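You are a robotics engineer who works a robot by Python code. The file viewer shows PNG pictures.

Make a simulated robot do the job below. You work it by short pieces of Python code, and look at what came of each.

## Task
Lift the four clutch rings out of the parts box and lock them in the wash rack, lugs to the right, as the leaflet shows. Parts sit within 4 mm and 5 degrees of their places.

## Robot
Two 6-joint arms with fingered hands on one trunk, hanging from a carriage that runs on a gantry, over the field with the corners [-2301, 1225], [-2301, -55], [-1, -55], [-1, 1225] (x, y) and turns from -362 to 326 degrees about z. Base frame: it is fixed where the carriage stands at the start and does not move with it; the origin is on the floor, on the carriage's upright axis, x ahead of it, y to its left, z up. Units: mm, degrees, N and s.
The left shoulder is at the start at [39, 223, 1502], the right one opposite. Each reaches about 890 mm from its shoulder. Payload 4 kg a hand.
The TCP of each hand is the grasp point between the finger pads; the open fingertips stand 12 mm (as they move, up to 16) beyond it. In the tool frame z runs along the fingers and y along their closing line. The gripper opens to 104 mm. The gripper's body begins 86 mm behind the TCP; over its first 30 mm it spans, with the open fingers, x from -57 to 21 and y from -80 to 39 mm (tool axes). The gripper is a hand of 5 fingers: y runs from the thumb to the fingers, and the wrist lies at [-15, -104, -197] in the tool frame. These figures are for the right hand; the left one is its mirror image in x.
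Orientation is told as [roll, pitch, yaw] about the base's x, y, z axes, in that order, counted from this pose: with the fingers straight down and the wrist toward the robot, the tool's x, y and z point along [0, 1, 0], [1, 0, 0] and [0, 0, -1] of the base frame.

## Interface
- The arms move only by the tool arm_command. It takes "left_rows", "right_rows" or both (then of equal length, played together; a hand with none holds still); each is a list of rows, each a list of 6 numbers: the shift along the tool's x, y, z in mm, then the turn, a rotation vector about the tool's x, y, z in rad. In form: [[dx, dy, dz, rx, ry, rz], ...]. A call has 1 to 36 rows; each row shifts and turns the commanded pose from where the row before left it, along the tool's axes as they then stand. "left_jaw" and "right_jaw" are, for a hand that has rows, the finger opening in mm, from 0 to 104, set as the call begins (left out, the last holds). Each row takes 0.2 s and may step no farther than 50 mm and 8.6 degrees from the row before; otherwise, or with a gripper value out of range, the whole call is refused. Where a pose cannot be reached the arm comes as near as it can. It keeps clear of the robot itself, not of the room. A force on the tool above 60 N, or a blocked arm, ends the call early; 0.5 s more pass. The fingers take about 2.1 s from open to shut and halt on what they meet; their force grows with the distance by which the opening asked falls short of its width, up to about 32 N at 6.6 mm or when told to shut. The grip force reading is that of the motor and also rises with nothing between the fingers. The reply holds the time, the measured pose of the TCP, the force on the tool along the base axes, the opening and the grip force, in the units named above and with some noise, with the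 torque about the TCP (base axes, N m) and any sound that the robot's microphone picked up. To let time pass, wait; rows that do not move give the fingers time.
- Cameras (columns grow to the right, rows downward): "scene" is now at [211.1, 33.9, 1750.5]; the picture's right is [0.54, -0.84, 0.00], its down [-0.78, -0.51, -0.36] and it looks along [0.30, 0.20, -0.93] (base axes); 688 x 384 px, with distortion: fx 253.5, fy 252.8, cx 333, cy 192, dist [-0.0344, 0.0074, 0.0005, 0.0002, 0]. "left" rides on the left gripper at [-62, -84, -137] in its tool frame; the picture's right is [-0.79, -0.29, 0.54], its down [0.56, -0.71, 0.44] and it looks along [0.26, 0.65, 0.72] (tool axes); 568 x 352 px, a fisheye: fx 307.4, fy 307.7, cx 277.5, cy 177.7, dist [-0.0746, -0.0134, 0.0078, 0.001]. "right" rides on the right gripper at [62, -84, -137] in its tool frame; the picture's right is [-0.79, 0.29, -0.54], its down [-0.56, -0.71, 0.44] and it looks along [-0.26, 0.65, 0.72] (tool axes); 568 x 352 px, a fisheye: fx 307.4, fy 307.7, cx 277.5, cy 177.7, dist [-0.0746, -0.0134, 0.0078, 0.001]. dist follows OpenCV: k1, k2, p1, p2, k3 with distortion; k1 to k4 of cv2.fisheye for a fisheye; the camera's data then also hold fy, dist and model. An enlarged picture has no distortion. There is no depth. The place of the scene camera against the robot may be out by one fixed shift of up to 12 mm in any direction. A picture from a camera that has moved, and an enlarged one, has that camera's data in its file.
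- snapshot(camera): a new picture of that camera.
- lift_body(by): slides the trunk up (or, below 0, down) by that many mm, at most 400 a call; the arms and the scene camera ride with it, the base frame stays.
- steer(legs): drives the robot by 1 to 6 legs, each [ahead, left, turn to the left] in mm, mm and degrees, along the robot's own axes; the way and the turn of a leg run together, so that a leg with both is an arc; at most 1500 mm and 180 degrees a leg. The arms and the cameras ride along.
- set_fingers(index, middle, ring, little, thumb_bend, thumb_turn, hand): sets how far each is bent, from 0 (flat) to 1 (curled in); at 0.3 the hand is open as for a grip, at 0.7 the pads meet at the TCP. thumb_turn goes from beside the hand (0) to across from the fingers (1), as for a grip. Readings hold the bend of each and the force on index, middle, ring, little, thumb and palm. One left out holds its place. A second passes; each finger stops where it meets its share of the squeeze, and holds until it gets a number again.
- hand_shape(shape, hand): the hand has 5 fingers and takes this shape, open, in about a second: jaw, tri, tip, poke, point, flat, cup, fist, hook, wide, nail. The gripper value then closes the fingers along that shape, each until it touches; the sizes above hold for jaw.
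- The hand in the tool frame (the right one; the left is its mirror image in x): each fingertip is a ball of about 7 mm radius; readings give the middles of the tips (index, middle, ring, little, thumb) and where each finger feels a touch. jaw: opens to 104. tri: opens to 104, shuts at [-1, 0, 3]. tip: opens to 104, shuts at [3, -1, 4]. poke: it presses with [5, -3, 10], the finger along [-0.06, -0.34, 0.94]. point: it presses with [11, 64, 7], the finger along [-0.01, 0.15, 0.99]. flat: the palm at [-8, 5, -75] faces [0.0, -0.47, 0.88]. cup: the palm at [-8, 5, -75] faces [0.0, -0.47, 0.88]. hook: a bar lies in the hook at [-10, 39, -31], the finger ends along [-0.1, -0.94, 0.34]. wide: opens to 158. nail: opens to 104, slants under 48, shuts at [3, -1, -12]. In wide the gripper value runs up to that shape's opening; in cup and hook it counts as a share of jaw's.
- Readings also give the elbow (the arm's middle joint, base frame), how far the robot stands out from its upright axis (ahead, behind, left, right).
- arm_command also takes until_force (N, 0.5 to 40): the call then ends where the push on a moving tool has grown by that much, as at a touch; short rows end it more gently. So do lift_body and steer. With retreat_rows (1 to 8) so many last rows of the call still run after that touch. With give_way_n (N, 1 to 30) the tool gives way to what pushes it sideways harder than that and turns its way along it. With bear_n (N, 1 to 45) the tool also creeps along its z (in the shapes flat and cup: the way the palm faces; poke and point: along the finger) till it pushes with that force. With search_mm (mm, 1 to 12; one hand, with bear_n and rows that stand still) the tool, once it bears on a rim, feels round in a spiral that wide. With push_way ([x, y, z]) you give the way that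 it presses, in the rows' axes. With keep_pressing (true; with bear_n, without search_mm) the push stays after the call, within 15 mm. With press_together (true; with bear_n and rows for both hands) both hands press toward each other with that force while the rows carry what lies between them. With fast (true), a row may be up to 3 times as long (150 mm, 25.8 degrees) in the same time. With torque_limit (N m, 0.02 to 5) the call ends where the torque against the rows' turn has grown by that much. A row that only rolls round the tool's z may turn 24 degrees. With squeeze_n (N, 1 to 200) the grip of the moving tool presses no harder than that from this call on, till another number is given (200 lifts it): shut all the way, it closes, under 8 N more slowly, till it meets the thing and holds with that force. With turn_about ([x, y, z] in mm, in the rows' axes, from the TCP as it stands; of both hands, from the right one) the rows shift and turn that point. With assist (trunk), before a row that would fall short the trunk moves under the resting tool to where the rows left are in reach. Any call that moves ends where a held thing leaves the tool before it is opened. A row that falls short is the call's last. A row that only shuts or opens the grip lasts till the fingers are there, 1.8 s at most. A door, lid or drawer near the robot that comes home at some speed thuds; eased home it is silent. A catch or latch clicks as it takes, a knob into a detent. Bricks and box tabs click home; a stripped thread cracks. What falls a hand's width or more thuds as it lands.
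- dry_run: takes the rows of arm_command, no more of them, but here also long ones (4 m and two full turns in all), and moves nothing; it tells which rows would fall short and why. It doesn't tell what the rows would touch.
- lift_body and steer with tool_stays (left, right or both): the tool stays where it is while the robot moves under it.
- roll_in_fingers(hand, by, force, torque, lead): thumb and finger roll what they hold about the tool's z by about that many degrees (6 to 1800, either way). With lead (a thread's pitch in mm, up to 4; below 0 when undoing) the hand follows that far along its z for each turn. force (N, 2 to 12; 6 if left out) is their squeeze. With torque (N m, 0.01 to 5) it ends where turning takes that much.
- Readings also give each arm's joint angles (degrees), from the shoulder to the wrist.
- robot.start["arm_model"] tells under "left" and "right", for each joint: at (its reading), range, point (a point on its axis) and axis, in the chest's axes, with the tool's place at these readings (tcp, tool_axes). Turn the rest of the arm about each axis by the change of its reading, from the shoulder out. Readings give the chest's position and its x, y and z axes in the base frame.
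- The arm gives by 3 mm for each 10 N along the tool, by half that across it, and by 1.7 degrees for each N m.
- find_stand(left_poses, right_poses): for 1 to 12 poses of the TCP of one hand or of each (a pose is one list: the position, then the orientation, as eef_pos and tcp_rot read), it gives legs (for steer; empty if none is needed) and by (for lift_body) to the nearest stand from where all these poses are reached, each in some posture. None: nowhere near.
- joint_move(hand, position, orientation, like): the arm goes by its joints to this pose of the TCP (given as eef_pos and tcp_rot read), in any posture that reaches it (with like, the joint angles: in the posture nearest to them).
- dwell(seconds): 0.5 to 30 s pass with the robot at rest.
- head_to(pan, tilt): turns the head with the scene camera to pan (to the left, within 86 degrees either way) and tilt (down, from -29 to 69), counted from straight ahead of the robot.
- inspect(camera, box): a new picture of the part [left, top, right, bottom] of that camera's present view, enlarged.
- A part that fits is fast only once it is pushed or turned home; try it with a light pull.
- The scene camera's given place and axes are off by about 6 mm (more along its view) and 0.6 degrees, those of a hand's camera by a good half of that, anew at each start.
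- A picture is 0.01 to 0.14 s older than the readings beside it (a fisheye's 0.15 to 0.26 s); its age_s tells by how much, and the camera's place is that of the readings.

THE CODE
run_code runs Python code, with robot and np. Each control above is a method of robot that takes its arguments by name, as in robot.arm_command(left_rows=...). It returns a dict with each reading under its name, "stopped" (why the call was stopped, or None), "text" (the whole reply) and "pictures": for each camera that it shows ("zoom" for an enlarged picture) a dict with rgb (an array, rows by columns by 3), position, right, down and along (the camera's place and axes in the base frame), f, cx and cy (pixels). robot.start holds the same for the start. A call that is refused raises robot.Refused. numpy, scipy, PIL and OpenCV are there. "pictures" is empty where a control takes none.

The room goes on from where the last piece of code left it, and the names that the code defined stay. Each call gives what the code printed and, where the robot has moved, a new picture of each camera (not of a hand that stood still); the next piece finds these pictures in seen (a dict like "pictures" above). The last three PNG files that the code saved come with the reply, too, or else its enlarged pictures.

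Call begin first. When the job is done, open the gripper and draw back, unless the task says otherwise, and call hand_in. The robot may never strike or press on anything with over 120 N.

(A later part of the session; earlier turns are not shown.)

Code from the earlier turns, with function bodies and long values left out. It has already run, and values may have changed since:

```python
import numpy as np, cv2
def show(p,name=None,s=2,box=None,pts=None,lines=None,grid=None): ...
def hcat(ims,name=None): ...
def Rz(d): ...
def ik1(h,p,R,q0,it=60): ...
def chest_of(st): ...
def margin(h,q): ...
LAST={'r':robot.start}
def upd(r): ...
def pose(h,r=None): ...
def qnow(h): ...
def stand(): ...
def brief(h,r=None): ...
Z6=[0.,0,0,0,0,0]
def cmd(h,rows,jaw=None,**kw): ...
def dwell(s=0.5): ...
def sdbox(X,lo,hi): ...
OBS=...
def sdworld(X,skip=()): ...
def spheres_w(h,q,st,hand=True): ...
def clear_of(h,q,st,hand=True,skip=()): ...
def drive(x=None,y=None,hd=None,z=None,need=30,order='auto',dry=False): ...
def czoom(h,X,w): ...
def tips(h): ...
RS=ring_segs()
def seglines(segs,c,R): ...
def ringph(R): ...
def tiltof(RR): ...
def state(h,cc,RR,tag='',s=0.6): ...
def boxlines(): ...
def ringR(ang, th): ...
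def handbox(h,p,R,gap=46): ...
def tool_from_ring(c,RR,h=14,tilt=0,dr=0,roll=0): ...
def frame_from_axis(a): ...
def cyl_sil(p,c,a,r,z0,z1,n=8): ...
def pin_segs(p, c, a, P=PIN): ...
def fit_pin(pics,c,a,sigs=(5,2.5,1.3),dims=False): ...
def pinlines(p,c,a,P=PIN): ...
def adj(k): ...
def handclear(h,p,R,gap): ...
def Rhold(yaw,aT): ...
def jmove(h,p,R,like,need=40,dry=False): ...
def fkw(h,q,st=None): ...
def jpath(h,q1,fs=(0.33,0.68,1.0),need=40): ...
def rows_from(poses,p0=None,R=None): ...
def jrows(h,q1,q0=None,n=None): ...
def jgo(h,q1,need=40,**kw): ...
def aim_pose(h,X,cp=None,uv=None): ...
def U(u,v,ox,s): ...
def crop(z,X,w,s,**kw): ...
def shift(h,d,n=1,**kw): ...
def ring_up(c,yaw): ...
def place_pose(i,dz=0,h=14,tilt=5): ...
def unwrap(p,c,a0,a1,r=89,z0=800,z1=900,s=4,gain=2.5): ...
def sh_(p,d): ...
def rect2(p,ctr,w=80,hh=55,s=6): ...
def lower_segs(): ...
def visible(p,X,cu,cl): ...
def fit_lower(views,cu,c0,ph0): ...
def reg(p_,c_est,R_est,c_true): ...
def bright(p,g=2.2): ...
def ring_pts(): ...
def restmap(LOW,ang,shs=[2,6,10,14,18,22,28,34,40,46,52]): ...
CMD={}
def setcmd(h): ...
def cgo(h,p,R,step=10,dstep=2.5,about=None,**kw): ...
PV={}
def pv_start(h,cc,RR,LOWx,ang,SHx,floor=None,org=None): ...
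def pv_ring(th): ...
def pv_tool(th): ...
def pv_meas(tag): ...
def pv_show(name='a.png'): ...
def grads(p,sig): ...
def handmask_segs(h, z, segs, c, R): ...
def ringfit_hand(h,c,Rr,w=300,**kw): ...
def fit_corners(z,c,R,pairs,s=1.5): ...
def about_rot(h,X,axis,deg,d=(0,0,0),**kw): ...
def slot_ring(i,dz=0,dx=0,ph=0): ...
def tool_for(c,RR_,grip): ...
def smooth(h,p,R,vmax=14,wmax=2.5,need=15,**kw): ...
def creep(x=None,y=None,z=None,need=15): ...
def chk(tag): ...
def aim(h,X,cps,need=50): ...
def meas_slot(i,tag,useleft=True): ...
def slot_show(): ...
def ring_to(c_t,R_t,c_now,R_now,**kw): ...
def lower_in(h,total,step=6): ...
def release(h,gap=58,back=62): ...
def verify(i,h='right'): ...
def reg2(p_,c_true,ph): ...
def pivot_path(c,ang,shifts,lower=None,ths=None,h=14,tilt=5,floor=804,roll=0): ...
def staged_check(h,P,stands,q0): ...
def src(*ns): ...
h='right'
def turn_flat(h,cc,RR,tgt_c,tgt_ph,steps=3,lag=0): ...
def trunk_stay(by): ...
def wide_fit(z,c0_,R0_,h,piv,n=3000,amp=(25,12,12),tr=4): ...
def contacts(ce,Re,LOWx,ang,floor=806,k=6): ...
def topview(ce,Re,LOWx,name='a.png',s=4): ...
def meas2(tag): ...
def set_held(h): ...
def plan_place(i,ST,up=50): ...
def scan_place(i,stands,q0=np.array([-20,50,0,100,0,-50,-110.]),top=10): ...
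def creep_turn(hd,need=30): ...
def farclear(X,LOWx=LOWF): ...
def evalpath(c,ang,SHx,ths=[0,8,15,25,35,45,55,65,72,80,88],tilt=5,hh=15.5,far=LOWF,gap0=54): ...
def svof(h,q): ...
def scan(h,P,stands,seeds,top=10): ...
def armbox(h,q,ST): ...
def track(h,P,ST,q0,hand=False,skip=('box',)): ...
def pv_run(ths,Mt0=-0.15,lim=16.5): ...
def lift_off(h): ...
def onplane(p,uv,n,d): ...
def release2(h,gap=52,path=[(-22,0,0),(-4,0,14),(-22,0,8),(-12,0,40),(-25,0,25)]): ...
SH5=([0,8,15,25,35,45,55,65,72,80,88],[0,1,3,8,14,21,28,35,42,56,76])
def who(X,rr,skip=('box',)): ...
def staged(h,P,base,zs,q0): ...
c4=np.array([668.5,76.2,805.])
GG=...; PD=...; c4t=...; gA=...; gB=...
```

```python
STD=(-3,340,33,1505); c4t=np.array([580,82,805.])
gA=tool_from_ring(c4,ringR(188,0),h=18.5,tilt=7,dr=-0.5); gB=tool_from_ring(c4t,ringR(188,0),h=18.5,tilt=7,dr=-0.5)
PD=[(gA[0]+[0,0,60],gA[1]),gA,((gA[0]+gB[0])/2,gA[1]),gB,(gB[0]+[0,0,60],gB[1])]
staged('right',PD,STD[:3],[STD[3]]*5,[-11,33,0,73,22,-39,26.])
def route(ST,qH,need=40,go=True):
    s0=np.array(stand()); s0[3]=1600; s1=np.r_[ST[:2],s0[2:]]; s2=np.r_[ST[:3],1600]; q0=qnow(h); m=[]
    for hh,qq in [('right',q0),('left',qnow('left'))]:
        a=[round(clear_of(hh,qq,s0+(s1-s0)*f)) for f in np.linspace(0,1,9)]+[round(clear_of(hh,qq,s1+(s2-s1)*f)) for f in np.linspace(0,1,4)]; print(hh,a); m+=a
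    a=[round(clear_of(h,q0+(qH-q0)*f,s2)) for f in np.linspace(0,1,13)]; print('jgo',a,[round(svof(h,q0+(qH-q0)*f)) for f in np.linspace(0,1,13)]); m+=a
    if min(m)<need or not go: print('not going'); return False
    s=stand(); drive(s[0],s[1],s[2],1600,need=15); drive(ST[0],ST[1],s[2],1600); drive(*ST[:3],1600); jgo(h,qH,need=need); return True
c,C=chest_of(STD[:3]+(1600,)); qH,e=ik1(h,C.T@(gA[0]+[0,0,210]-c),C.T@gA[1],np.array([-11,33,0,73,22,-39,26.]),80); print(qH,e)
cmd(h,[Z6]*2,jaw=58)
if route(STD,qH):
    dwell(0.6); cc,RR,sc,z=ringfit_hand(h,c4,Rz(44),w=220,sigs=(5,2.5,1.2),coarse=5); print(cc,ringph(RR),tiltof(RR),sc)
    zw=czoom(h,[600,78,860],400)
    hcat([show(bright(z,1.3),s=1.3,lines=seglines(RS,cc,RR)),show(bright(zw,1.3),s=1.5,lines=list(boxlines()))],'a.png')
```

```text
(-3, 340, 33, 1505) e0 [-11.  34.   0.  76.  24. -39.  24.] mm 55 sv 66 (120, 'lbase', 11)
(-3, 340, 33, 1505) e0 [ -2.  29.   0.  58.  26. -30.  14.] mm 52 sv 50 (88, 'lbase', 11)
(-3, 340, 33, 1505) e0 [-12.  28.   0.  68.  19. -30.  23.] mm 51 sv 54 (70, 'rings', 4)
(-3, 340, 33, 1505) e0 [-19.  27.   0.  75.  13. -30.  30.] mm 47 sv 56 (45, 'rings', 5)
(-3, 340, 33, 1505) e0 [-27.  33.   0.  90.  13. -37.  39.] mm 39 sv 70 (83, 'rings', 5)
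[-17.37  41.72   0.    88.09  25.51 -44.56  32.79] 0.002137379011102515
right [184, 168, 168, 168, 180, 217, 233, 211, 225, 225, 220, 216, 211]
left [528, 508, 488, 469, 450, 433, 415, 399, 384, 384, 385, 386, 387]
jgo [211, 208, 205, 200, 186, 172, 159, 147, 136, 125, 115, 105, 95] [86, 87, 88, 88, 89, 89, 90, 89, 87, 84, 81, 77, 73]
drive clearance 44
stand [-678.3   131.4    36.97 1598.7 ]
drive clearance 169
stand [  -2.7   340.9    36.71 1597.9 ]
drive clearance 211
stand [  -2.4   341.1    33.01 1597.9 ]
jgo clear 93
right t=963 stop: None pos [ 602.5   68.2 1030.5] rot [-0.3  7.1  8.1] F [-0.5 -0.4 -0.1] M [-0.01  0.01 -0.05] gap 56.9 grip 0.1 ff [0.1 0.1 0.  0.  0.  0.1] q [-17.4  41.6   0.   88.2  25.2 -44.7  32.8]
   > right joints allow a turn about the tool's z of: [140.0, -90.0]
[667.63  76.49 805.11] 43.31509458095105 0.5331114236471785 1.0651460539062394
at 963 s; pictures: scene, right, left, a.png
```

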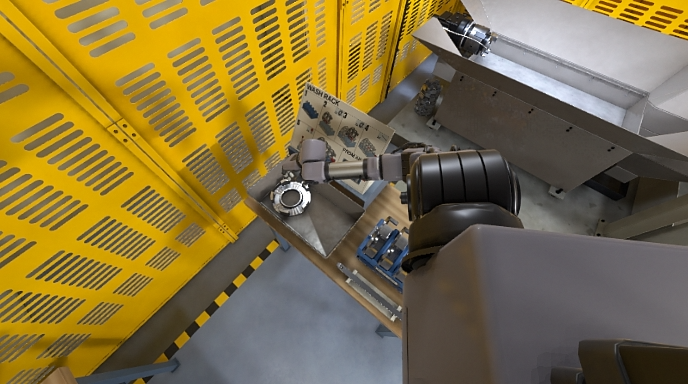

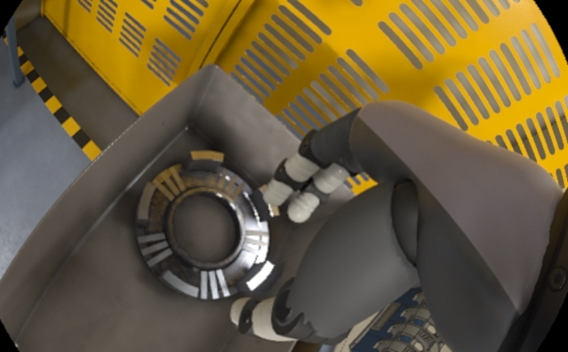

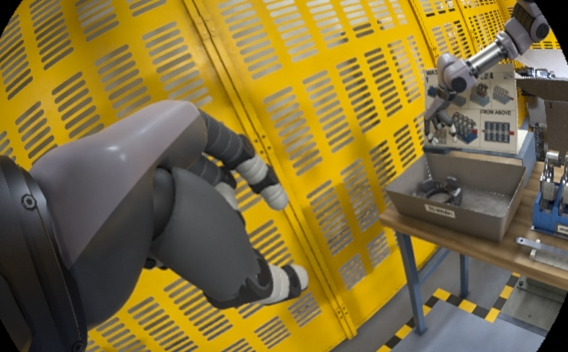

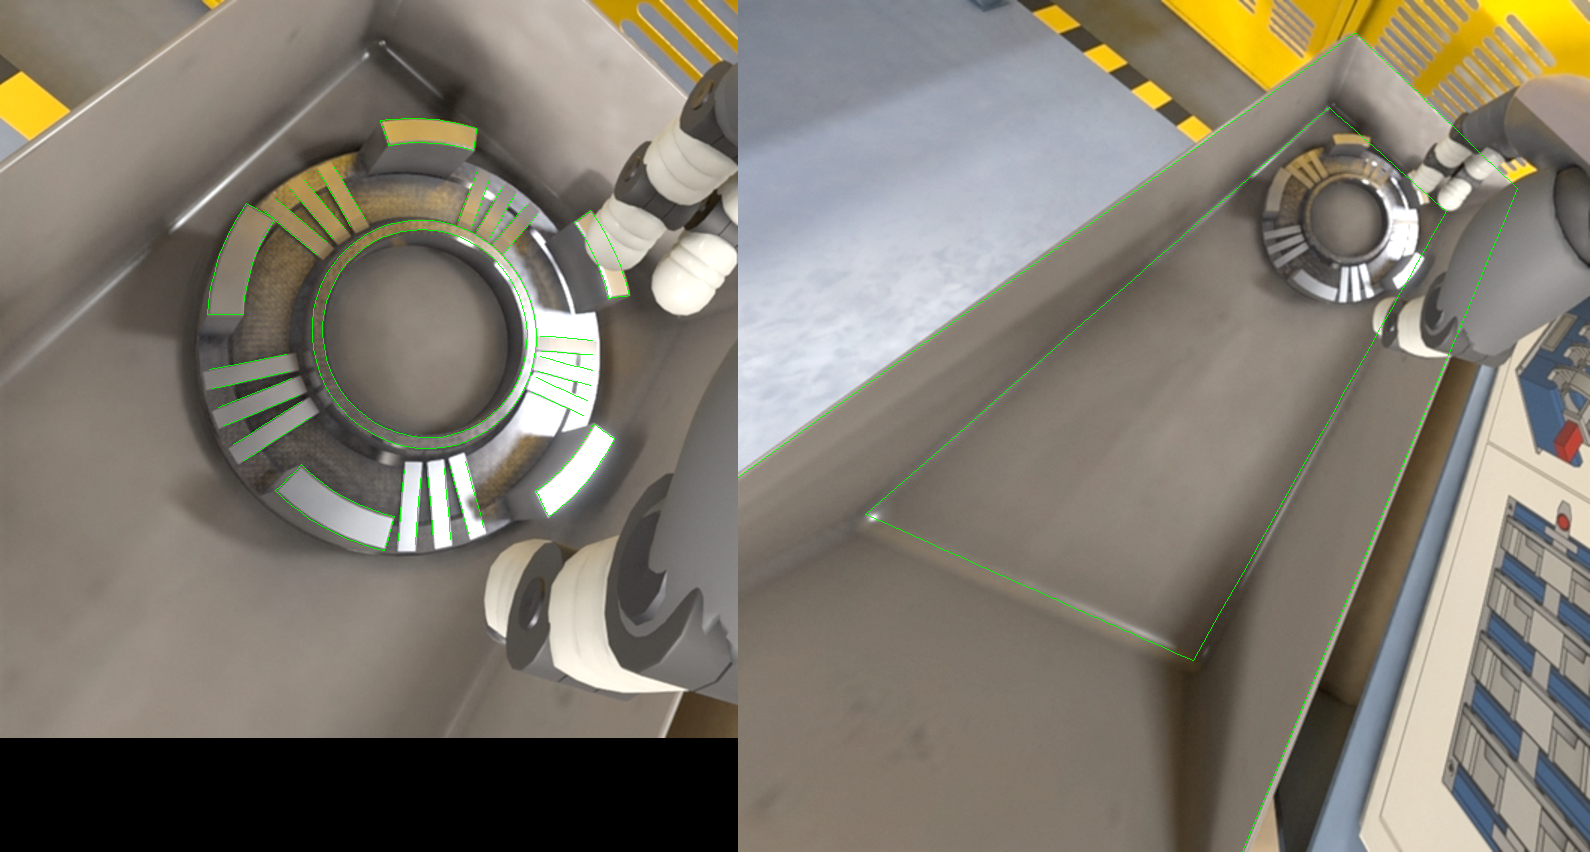

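```python
creep(z=STD[3],need=-10); setcmd(h)
a4=ringph(RR)+144
g=tool_from_ring(np.r_[cc[:2],805.],ringR(a4,0),h=18.5,tilt=7,dr=5)
cmd(h,[Z6]*3,jaw=64)
r=cgo(h,g[0]+[0,0,58],g[1],step=5,until_force=4); print(r['stopped']); dwell(0.6)
cc,RR,sc,z=ringfit_hand(h,cc,RR,w=330,sigs=(4,2,1.2)); print(cc,ringph(RR),tiltof(RR),sc,pose(h)[0])
cB=np.r_[cc[:2],805.]; RB=Rz(ringph(RR))
g=tool_from_ring(cB,ringR(ringph(RB)+144,0),h=18.5,tilt=7,dr=5)
setcmd(h); cgo(h,np.r_[g[0][:2],CMD[h][0][2]],g[1])
r=cgo(h,g[0],g[1],step=4,until_force=3); print(r['stopped']); brief(h); print(g[0],np.array(LAST['r']['right_fingertips'])[[0,1,4]])
if not r['stopped']:
    cmd(h,[Z6]*7,jaw=0); brief(h)
    cc,RR,z=state(h,cB,RB,'grip'); print(np.array(LAST['r']['right_fingertips'])[[0,1,4]],LAST['r']['right_bend'])
    show(bright(z,1.3),s=1.3,lines=seglines(RS,cc,RR),pts=tips(h)).save('a.png')
```

```text
drive clearance 0
creep None [  -1.9   340.3    33.01 1503.8 ] 969.8
None
[667.53  74.97 804.8 ] 43.431868417141445 0.019018773918380194 1.013435962084333 [595.3  66.4 880.8]
None
right t=978 stop: None pos [598.8  67.2 823. ] rot [0.2 6.7 7.6] F [-0.2 -1.3 -0.6] M [ 0.01 -0.02  0.03] gap 63.7 grip 0.1 ff [0.1 0.1 0.  0.  0.  0. ] q [ -3.9  28.5   0.   59.3  24.7 -29.9  15.4]
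   > right joints allow a turn about the tool's z of: [90.0, -40.0]
[596.63  65.72 823.5 ] [[  8.6  38.9   4. ]
 [-10.1  40.    3.9]
 [ -0.1 -39.8   2.5]]
right t=981 stop: None pos [598.5  67.2 822.8] rot [0.  6.5 7.6] F [-0.5  0.3  0.9] M [ 0.   -0.14 -0.01] gap 39.9 grip 31.9 ff [16.  14.9  0.1  0.  30.7  0.1] q [ -4.   28.4   0.   59.3  24.4 -29.6  15.7]
   > right joints allow a turn about the tool's z of: [90.0, -40.0]
grip F [-0.31  0.1   0.23] Mt [-0.14 -0.    0.04] tcp [598.5  67.2 822.8] rel -6.8 ring [669.8   75.71 802.94] tilt 0.5 s 0.98 tip heights [12.2 12.1 20.2] [15.6 15.1 30.6] 39.8
[[  8.5  34.    4.1]
 [-10.2  33.    4.4]
 [  0.2 -21.    2.7]] [0.49, 0.5, 1.0, 1.0, 0.59, 1.0]
at 982 s; pictures: scene, right, left, a.png
```

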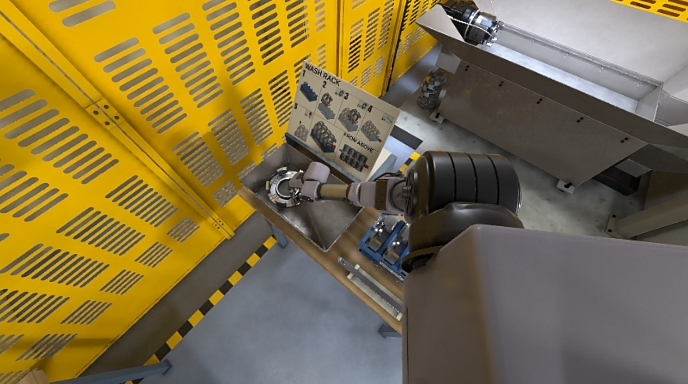

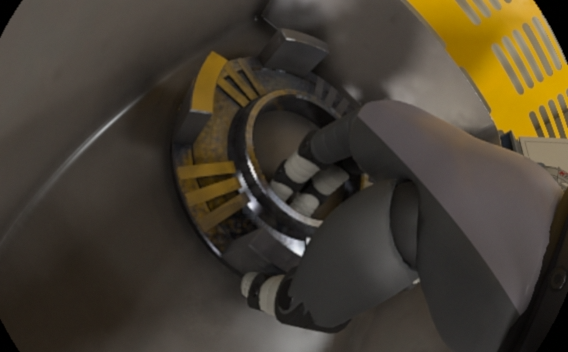

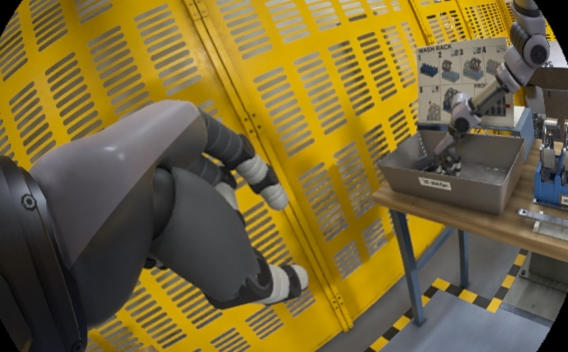

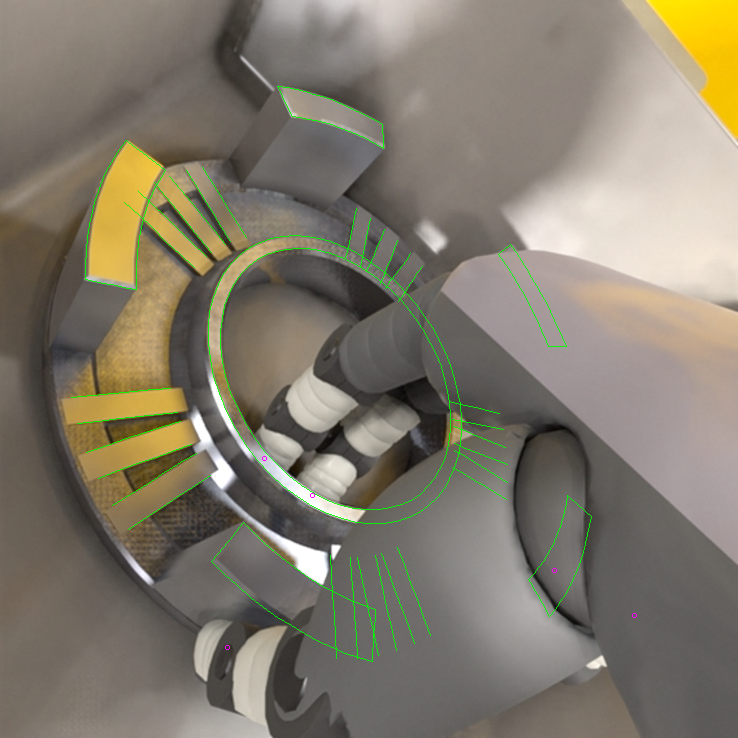

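```python
setcmd(h); cgo(h,CMD[h][0]+[0,0,3],CMD[h][1],step=1)
cc,RR,z=state(h,cc,RR,'lift')
t,R=pose(h); cT=R.T@(cc-t); RT=R.T@RR
for k,f in enumerate([0.15,0.35,0.5,1.0]):
    d=np.r_[(c4t[:2]-cc[:2])*f,0]
    r=cgo(h,CMD[h][0]+d,CMD[h][1],step=3,until_force=12)
    if r['stopped']: break
    t,R=pose(h); cc,RR,z=state(h,t+R@cT,R@RT,'drag %d'%k); print('   phase %.1f'%ringph(RR),np.array(LAST['r']['right_fingertips'])[[0,1,4],1])
zl=czoom('left',[560,80,870],130)
hcat([show(bright(z,1.3),s=1.3,lines=seglines(RS,cc,RR)+list(boxlines())),show(bright(zl,1.2),s=1.3,lines=list(boxlines()))],'a.png')
```

```text
lift F [ 1.03  0.91 -6.34] Mt [-0.14 -0.03  0.03] tcp [596.5  67.2 822.4] rel -6.6 ring [668.5   75.62 802.03] tilt 0.1 s 0.97 tip heights [12.4 12.4 21.4] [15.7 15.2 29. ] 39.6
drag 0 F [ 2.05 -0.73 -7.72] Mt [-0.21 -0.03  0.09] tcp [584.1  67.4 823.3] rel -7.2 ring [655.77  76.16 802.54] tilt 0.5 s 1.01 tip heights [12.7 12.9 21. ] [15.7 15.2 28.2] 38.7
   phase 44.1 [ 34.6  35.5 -20.5]
drag 1 F [ 2.87 -0.46 -9.82] Mt [-0.19  0.03  0.09] tcp [558.7  70.8 824.4] rel -7.0 ring [629.93  79.24 803.56] tilt 0.8 s 1.04 tip heights [12.6 13.  20.6] [16.3 15.3 27.3] 38.8
   phase 43.6 [ 34.6  33.6 -21. ]
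drag 2 F [ 2.27 -0.1  -9.39] Mt [-0.13 -0.01 -0.09] tcp [531.8  71.7 824.3] rel -7.2 ring [602.78  80.22 803.05] tilt 0.8 s 1.06 tip heights [13.7 13.3 20.5] [14.7 15.4 26.8] 38.7
   phase 43.4 [ 34.3  33.6 -20.6]
drag 3 F [ 1.67 -0.11 -9.64] Mt [-0.15  0.01  0.06] tcp [510.1  73.8 824.2] rel -7.1 ring [581.03  81.96 802.78] tilt 1.0 s 1.05 tip heights [13.4 13.4 20.7] [15.7 15.1 27.6] 38.5
   phase 43.2 [ 34.6  33.6 -21.4]
at 994 s; pictures: scene, right, a.png
```

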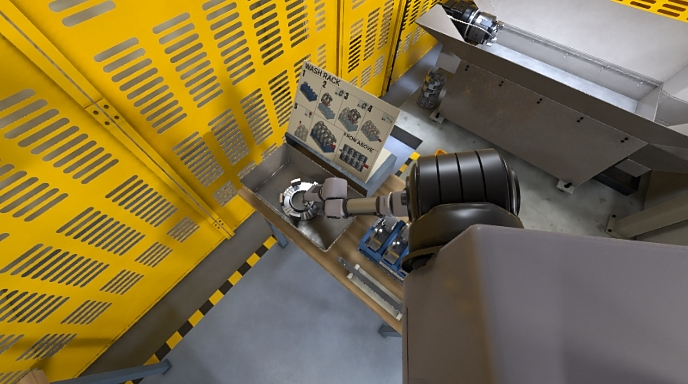

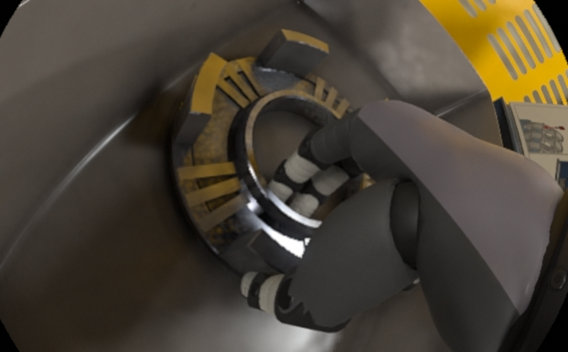

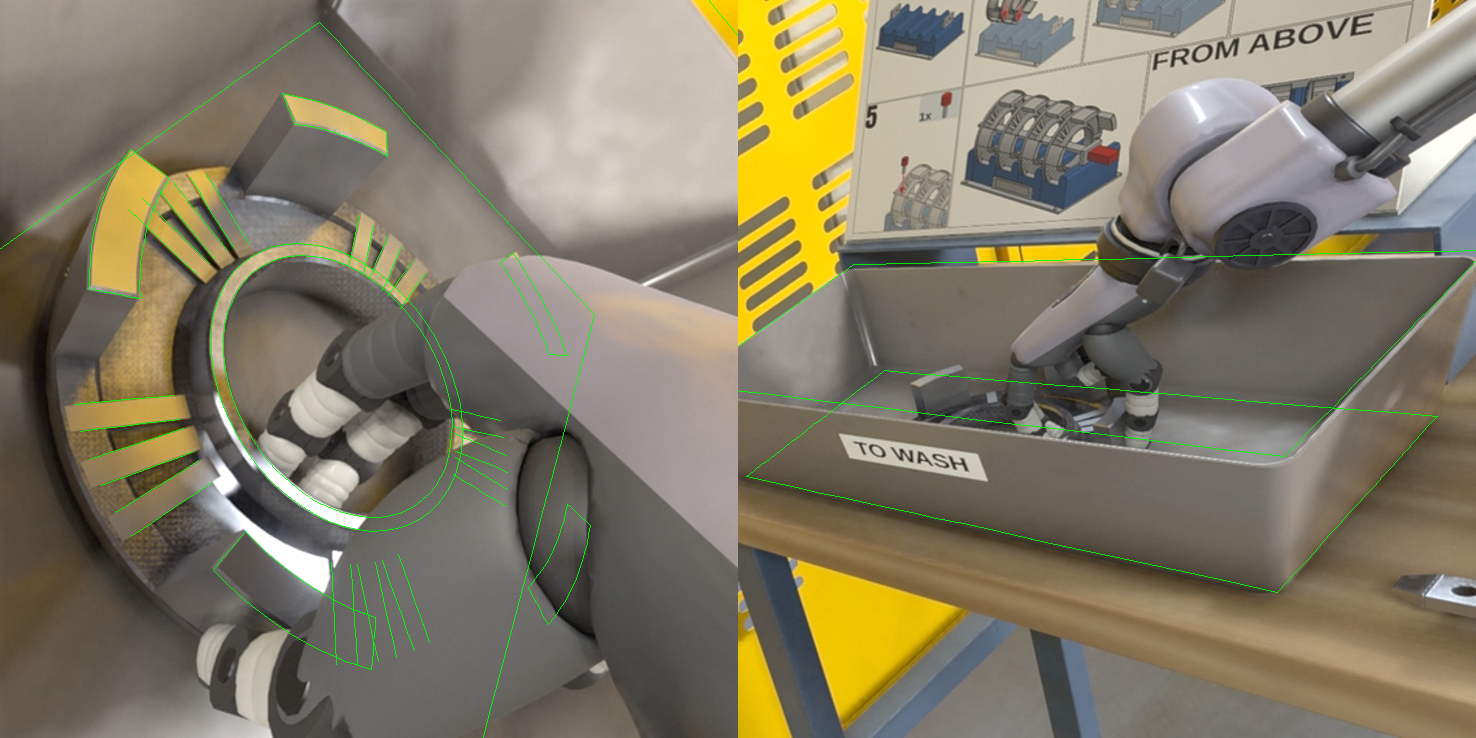

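```python
cgo(h,CMD[h][0]+[0.5,0,-3],CMD[h][1],step=1)
cmd(h,[Z6]*6,jaw=66); brief(h)
r=shift(h,[0,0,62],8,until_force=4); print(r['stopped']); dwell(0.6); setcmd(h)
cc,RR,sc,z=ringfit_hand(h,cc,RR,w=330,sigs=(4,2,1.2)); print(cc,ringph(RR),tiltof(RR),sc)
c5=np.r_[cc[:2],805.]; ang5=ringph(RR)-72
shift(h,[15,0,50],4); setcmd(h)
ST5=(-3,150,58)
g5=tool_from_ring(c5,ringR(ang5,0),h=14.7,tilt=0,dr=7)
print('handbox',handbox(h,*g5,68))
c,C=chest_of(ST5+(1365,)); q5,e=ik1(h,C.T@(g5[0]-c),C.T@g5[1],np.array([5,52,0,50,86,-96,-131.]),80); print(q5,e,svof(h,q5),who(*spheres_w(h,q5,ST5+(1365,),False)))
r=upd(robot.lift_body(by=float(1600-stand()[3]))); print(stand())
s=stand(); q0=qnow(h)
print([round(clear_of(h,q0,(s[0],s[1],hd,1600))) for hd in np.linspace(s[2],58,6)],[round(clear_of(h,q0,(s[0],y,58,1600))) for y in np.linspace(s[1],150,6)])
print([round(clear_of(h,q0+(q5-q0)*f,ST5+(1600,))) for f in np.linspace(0,1,13)])
```

```text
right t=998 stop: None pos [509.8  73.3 824.1] rot [0.2 7.2 7.5] F [ 0.5 -0.7  0.2] M [-0.01  0.    0.01] gap 67.6 grip 0.0 ff [0.  0.  0.  0.  0.1 0. ] q [-20.2  26.5   0.   75.9  12.1 -30.   31.4]
   > right joints allow a turn about the tool's z of: [130.0, -90.0]
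None
[580.76  80.93 804.12] 43.098565186295524 0.2978264670218679 1.0115008293038108
handbox 19.700000000000045
[   1.73   53.69    0.     53.78   88.64  -93.03 -127.7 ] 0.004516446043343804 37.44517157254068 (26, 'lbase', 10)
(-2.6, 339.5, np.float64(33.009936561320686), 1599.9)
[94, 94, 94, 95, 111, 138] [138, 119, 103, 95, 94, 94]
[94, 78, 65, 55, 48, 45, 45, 48, 56, 67, 82, 100, 122]
at 1004 s; pictures: scene, right, left, 1638_zoom.png
```

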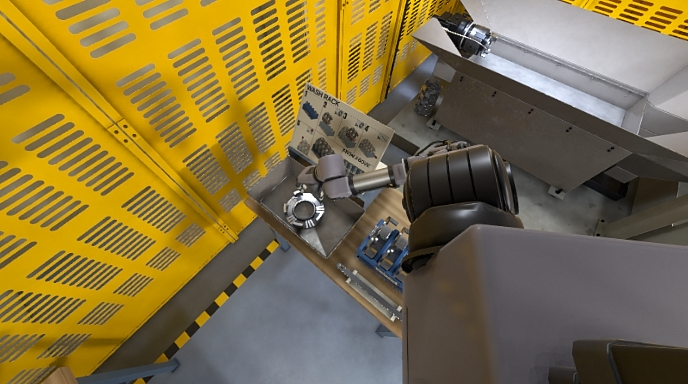

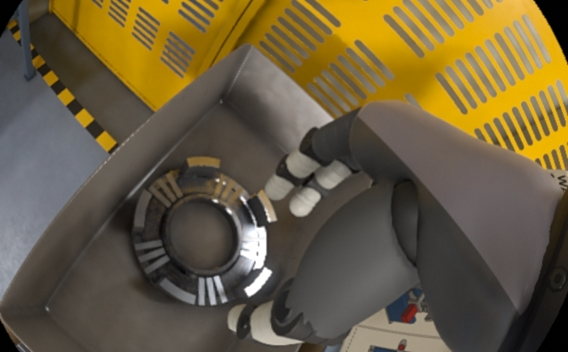

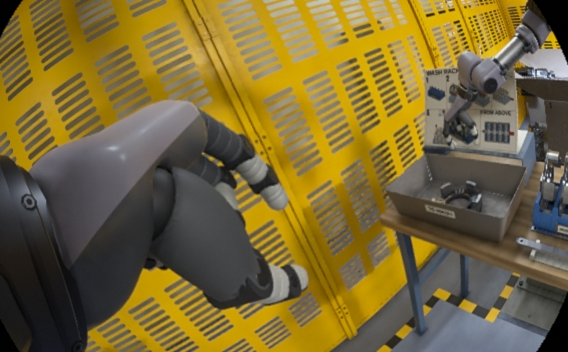

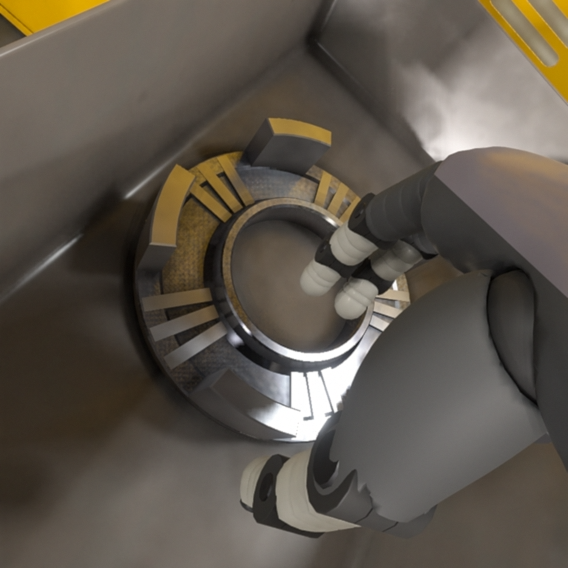

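```python
shift(h,[0,0,40],3)
s=stand(); drive(s[0],s[1],58,1600); drive(*ST5,1600)
cmd(h,[Z6]*2,jaw=68)
jgo(h,q5)
print([who(*spheres_w(h,q5,ST5+(z,),False)) for z in [1600,1540,1480,1420,1365]])
creep(z=1490,need=-10); dwell(0.6)
cc,RR,sc,z=ringfit_hand(h,c5,Rz(ang5),w=260,sigs=(5,2.5,1.2),coarse=4); print(cc,ringph(RR),tiltof(RR),sc,pose(h)[0],g5[0])
zl=czoom('left',[640,30,960],120)
hcat([show(bright(z,1.3),s=1.3,lines=seglines(RS,cc,RR)+list(boxlines())),show(bright(zl,1.2),s=1.3)],'a.png')
```

```text
drive clearance 134
stand [  -2.8   339.7    58.04 1599.9 ]
drive clearance 134
stand [  -4.    150.2    58.07 1598.5 ]
jgo clear 69
right t=1021 stop: None pos [ 643.5   44.9 1055.9] rot [  0.1  -0.1 151.2] F [-0.1  0.1  0.1] M [ 0.   -0.05  0.02] gap 68.6 grip 0.0 ff [0.  0.1 0.  0.1 0.1 0. ] q [   1.7   53.8    0.    54.    88.8  -93.1 -127.5]
   > right joints allow a turn about the tool's z of: [80.0, -50.0]
[(149, 'leaflet', 10), (121, 'leaflet', 10), (93, 'leaflet', 10), (65, 'leaflet', 10), (26, 'lbase', 10)]
drive clearance 13
creep None [  -5.4   148.4    58.07 1491.9 ] 1027.9
[581.72  80.54 803.27] -28.85978462686155 0.5691455810501402 1.0255221403623684 [642.8  45.2 945.4] [645.11  45.4  819.7 ]
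at 1029 s; pictures: scene, right, left, a.png
```

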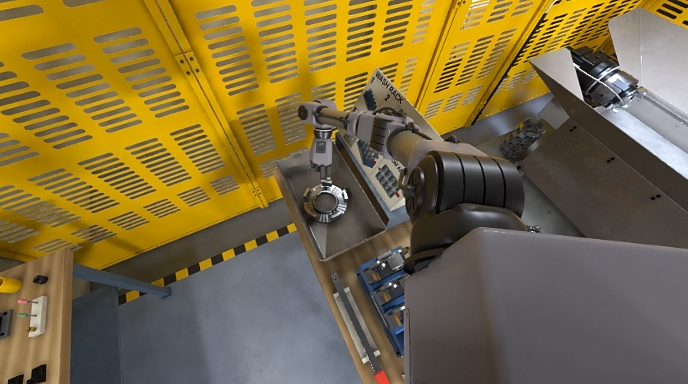

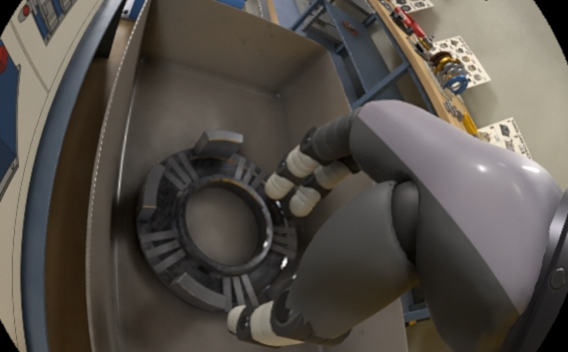

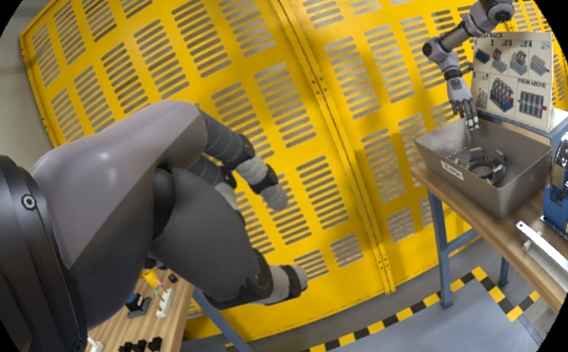

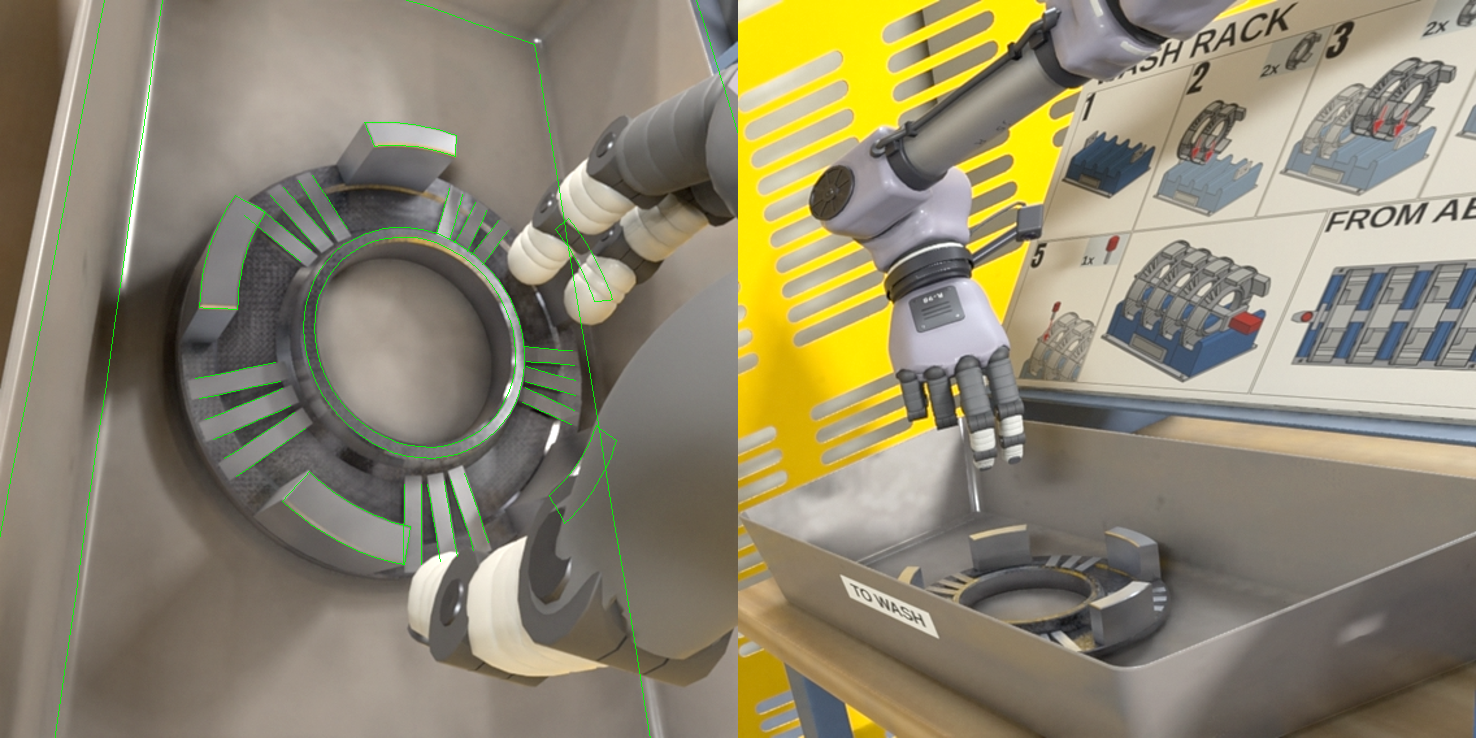

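```python
setcmd(h)
g=tool_from_ring(cc,ringR(ringph(RR),0),h=14.7,tilt=0,dr=7)
cgo(h,np.r_[g[0][:2],CMD[h][0][2]],g[1])
r=upd(robot.lift_body(by=-66.,until_force=4)); print(r['stopped']); dwell(0.6); setcmd(h)
cc,RR,sc,z=ringfit_hand(h,cc,RR,w=330,sigs=(4,2,1.2)); print(cc,ringph(RR),tiltof(RR),sc,pose(h)[0])
cB=np.r_[cc[:2],804.5]; RB=Rz(ringph(RR))
g=tool_from_ring(cB,ringR(ringph(RB),0),h=14.7,tilt=0,dr=7)
cgo(h,np.r_[g[0][:2],CMD[h][0][2]],g[1])
r=upd(robot.lift_body(by=float(g[0][2]+8-pose(h)[0][2]),until_force=4)); print(r['stopped'],stand()); brief(h); setcmd(h)
if not r['stopped']:
    r=cgo(h,g[0]-[0,0,4],g[1],step=1,until_force=2); print(r['stopped']); brief(h); print(g[0],np.array(tips(h))[[0,1,4]])
zl=czoom('left',[660,0,900],90); show(bright(zl,1.2),s=1.5).save('a.png')
```

```text
None
[583.16  80.03 804.61] -28.78118378804819 0.4191392689791153 1.0442822228695692 [646.3  45.  879.7]
None (-4.1, 149.9, np.float64(58.07721049810158), 1372.6)
right t=1039 stop: None pos [648.4  45.6 827.9] rot [  0.1   0.  151.1] F [0.3 0.8 0.3] M [0.01 0.01 0.03] gap 68.6 grip 0.2 ff [0.  0.1 0.1 0.  0.1 0. ] q [   3.7   53.3    0.    51.6   87.3  -94.1 -128.7]
right t=1042 stop: stopped in row 13 (right hand): the force on the tool changed by as much as was asked; the commanded pose now lies on the row's line, as far along as the tool got pos [646.9  43.3 816.3] rot [  0.1   0.2 151.4] F [-0.4 -0.3 -0.1] M [-0.01  0.02  0.02] gap 68.9 grip 0.1 ff [0.  0.1 0.  0.1 0.1 0.1] q [   6.2   51.4    0.    47.9   84.2  -94.2 -131.1]
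   > right joints allow a turn about the tool's z of: [80.0, -50.0]
   > stopped in row 13 (right hand): the force on the tool changed by as much as was asked; the commanded pose now lies on the row's line, as far along as the tool got
stopped in row 13 (right hand): the force on the tool changed by as much as was asked; the commanded pose now lies on the row's line, as far along as the tool got
right t=1042 stop: stopped in row 13 (right hand): the force on the tool changed by as much as was asked; the commanded pose now lies on the row's line, as far along as the tool got pos [646.9  43.3 816.3] rot [  0.1   0.2 151.4] F [-0.4 -0.3 -0.1] M [-0.01  0.02  0.02] gap 68.9 grip 0.1 ff [0.  0.1 0.  0.1 0.1 0.1] q [   6.2   51.4    0.    47.9   84.2  -94.2 -131.1]
   > right joints allow a turn about the tool's z of: [80.0, -50.0]
   > stopped in row 13 (right hand): the force on the tool changed by as much as was asked; the commanded pose now lies on the row's line, as far along as the tool got
[647.58  44.64 819.2 ] [[607.55  55.29 812.57]
 [615.57  71.88 812.64]
 [683.68  22.79 813.55]]
at 1042 s; pictures: scene, right, left, a.png
```

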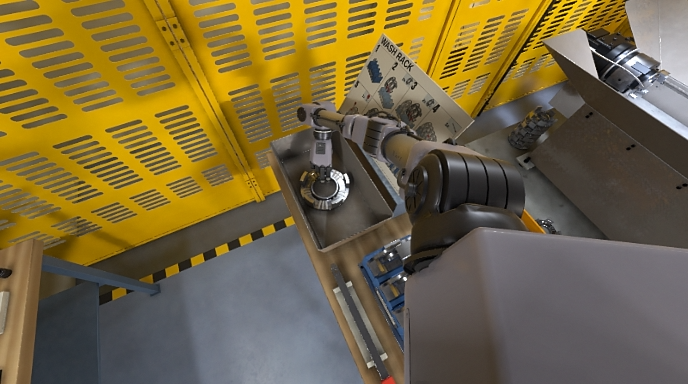

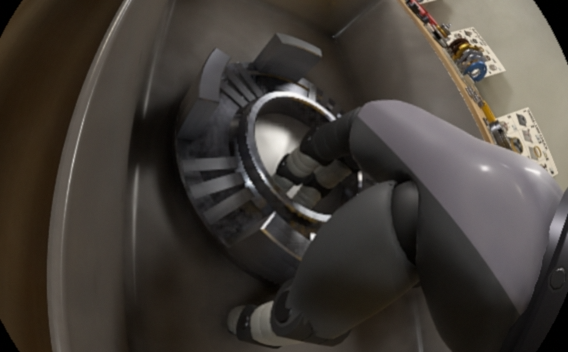

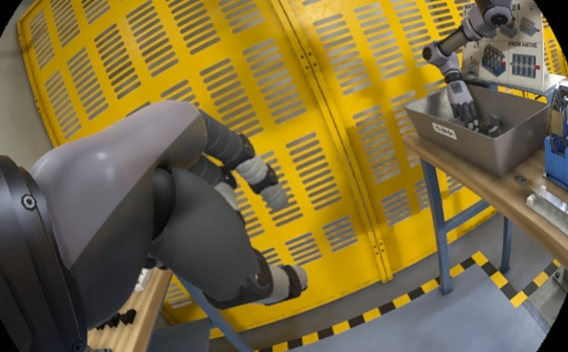

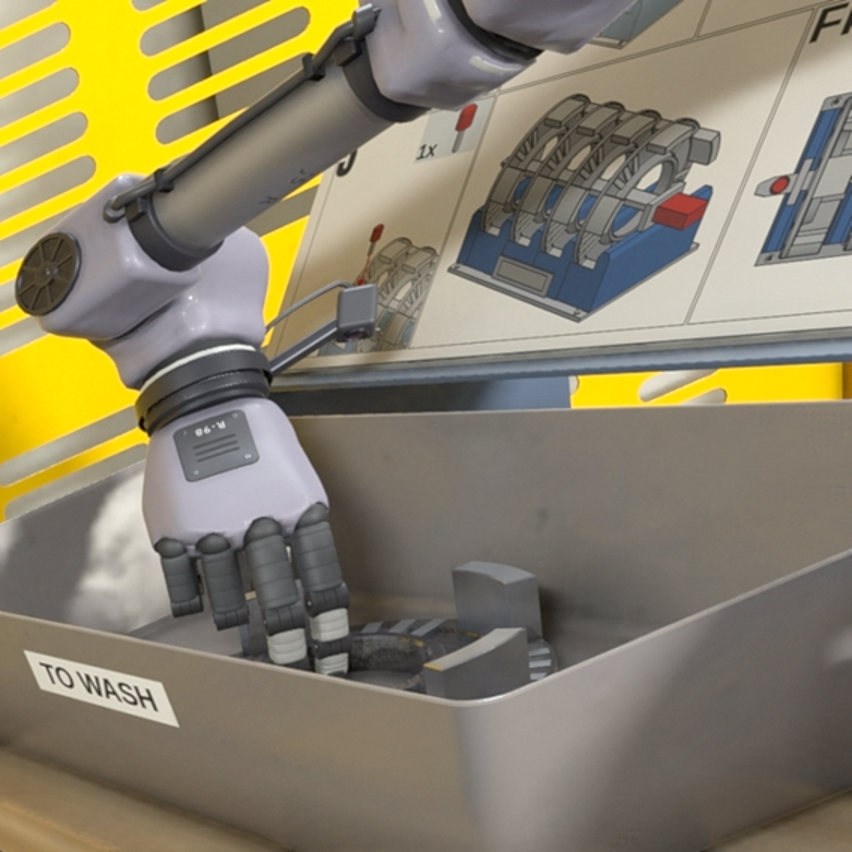

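```python
cgo(h,CMD[h][0]+[0,0,1.5],CMD[h][1],step=1)
cmd(h,[Z6]*8,jaw=0); brief(h)
cc,RR,z=state(h,cB,RB,'grip'); print(np.array(LAST['r']['right_fingertips'])[[0,1,4]],LAST['r']['right_bend'])
show(bright(z,1.3),s=1.3,lines=seglines(RS,cc,RR),pts=tips(h)).save('a.png')
```

```text
right t=1046 stop: None pos [647.5  43.6 817.5] rot [  0.2   0.4 151.4] F [ 0.2 -1.1  1.3] M [-0.06 -0.07 -0.07] gap 40.6 grip 32.6 ff [15.  14.5  0.   0.  29.4  0.1] q [   5.7   51.7    0.    48.6   84.5  -94.  -130.6]
   > right joints allow a turn about the tool's z of: [80.0, -50.0]
grip F [-0.36 -1.44  0.54] Mt [0.07 0.02 0.05] tcp [647.5  43.6 817.5] rel -0.0 ring [582.72  80.06 803.4 ] tilt 0.6 s 0.99 tip heights [ 9.1  9.5 10.4] [15.  14.6 29.4] 40.6
[[  9.   37.2   4.4]
 [-10.   35.7   4.1]
 [ -0.1 -18.8   3.2]] [0.47, 0.48, 1.0, 1.0, 0.61, 1.0]
at 1047 s; pictures: scene, right, a.png
```

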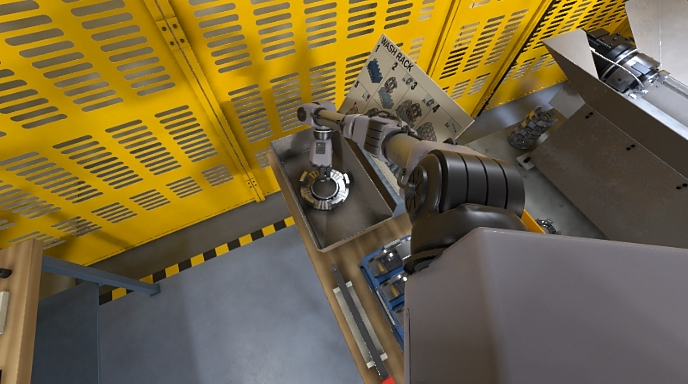

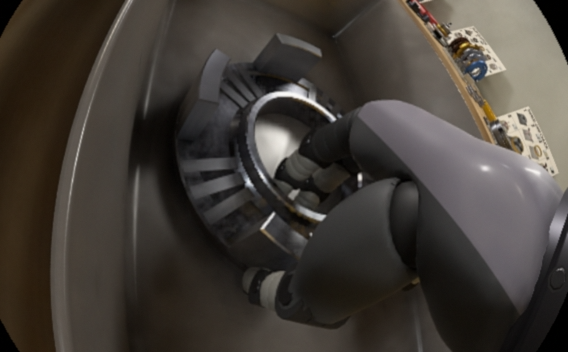

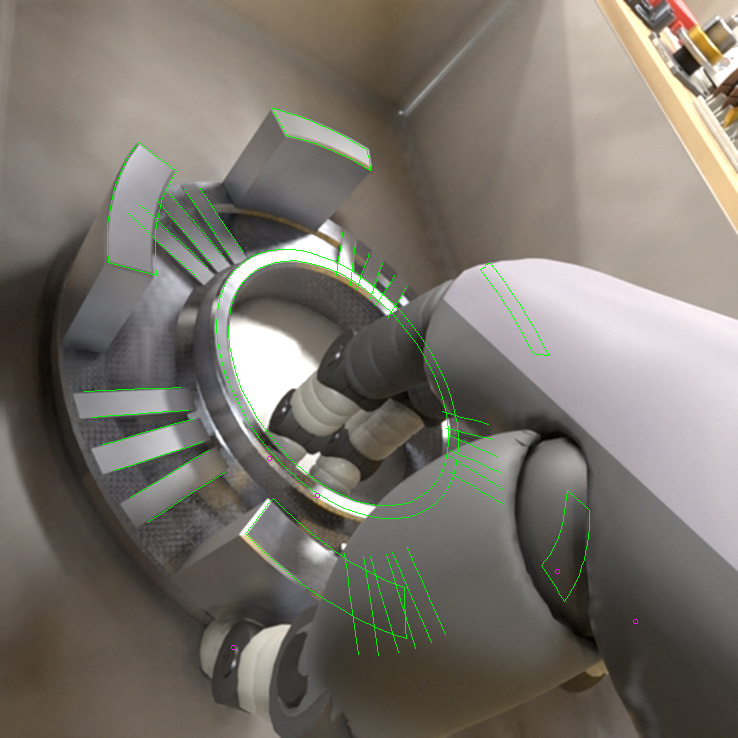

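```python
def pv_run(ths,Mt0=-0.15,lim=16.5,thl=5.5):
    h=PV['h']; PV['moved']=False
    for th in ths:
        for rep in range(3):
            r=cgo(h,*pv_tool(th),step=4,dstep=1.2); PV['th']=th
            if r['stopped']: return False
            F,Mt,hts=meas2('th %.0f'%th)
            tgt=Mt0*max(np.cos(np.radians(th)),0.5); e=Mt[0]-tgt; k=0.045/max(np.cos(np.radians(th)),0.2)
            PV['dz']-=float(np.clip(0.6*e/k,-3,3))
            if PV['moved'] or hts[:2].mean()>lim or hts[:2].mean()<4 or hts[2]<thl or np.hypot(F[0],F[1])>10: print('abort'); return False
            if abs(e)<0.25: break
    return True
cc_=np.r_[cc[:2],803.6]; a5=ringph(RR)
pv_start(h,cc_,Rz(a5),None,a5,SH5,floor=cc_[2]+2,org=cc_[:2]); PV['ce']=(pose(h)[1].T@(cc-pose(h)[0]),pose(h)[1].T@RR)
PV['dz']=1.5
ok=pv_run([1,3,6],Mt0=-0.08)
if ok: trunk_stay(30); ok=pv_run([9,12],Mt0=-0.08)
if ok: trunk_stay(40); ok=pv_run([15,18,21,24],Mt0=-0.08)
print(ok,qnow(h),np.array(LAST['r']['right_fingertips'])[[0,1,4],1]); pv_show()
```

```text
z0 -0.015533460725578152 dph 0.0
th 1 dz 1.5 F(u,t,z) [  1.9   0.7 -10.8] Mt [0.14 0.   0.05] tilt 0.8 rel -1.9 roll -0.3 tips [11.8 13.1 14.7] ff [14.3 13.6 28.7] gap 38.7 s 0.99
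th 3 dz -1.4 F(u,t,z) [  2.1   0.7 -10.7] Mt [-0.    0.04  0.12] tilt 0.6 rel -2.7 roll 0.1 tips [11.5 12.7 15.1] ff [14.2 13.4 29. ] gap 38.8 s 0.99
th 6 dz -2.4 F(u,t,z) [ -3.    0.4 -11.7] Mt [0.09 0.01 0.08] tilt 4.2 rel -1.9 roll -0.2 tips [10.9 11.  14.2] ff [15.4 14.9 26. ] gap 38.9 s 0.97
trunk None (-5.6, 150.0, np.float64(58.07418071546245), 1398.4) [1.2 0.5 0.7] [  -1.2   52.2    0.    58.1   83.6  -86.8 -125.1]
after trunk dz -4.7 F(u,t,z) [ -1.8   0.5 -11.5] Mt [ 0.11 -0.    0.  ] tilt 4.8 rel -1.3 roll -0.0 tips [10.  10.  12.7] ff [14.9 14.9 26.3] gap 38.9 s 0.98
th 9 dz -4.7 F(u,t,z) [ -0.2   0.4 -11. ] Mt [-0.02  0.02  0.07] tilt 6.8 rel -2.1 roll 0.0 tips [10.7 10.6 14. ] ff [14.6 14.4 26.6] gap 38.7 s 0.99
th 12 dz -5.5 F(u,t,z) [ -1.4   0.3 -10.5] Mt [-0.1   0.04  0.06] tilt 9.9 rel -2.3 roll 0.3 tips [10.   9.9 13.5] ff [15.3 14.9 26.1] gap 38.8 s 0.98
trunk None (-6.5, 149.1, np.float64(58.07721049810158), 1441.9) [0.1 1.2 0.3] [  -3.6   49.1    0.    61.1   76.8  -80.4 -122.6]
after trunk dz -5.2 F(u,t,z) [ -2.    1.1 -10.5] Mt [-0.11  0.    0.1 ] tilt 8.7 rel -3.4 roll -0.6 tips [11.6 11.7 16.3] ff [16.1 14.8 26. ] gap 38.7 s 0.99
th 15 dz -5.2 F(u,t,z) [ -2.8   0.6 -10.7] Mt [-0.12  0.02  0.08] tilt 12.8 rel -2.5 roll -0.4 tips [10.2 10.3 14.1] ff [16.4 15.7 26. ] gap 39.0 s 0.96
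th 18 dz -4.7 F(u,t,z) [ -2.6   0.2 -11.6] Mt [-0.08  0.01  0.1 ] tilt 15.8 rel -2.4 roll -0.3 tips [10.4 10.5 14.2] ff [16.1 16.1 25.7] gap 39.0 s 0.94
th 21 dz -4.6 F(u,t,z) [ -2.5   0.3 -11.1] Mt [-0.09  0.01  0.05] tilt 19.1 rel -2.3 roll -0.6 tips [10.5 10.7 14.2] ff [16.3 16.8 25.5] gap 38.7 s 0.93
th 24 dz -4.4 F(u,t,z) [ -3.3  -0.4 -11.5] Mt [-0.06  0.02  0.01] tilt 22.3 rel -2.1 roll -1.4 tips [ 8.9  9.4 12.8] ff [16.  16.6 24.5] gap 38.8 s 0.91
True [ -19.8   55.5    0.    85.9   70.1  -69.9 -102. ] [ 36.   36.2 -18.5]
at 1064 s; pictures: scene, right, left, a.png
```

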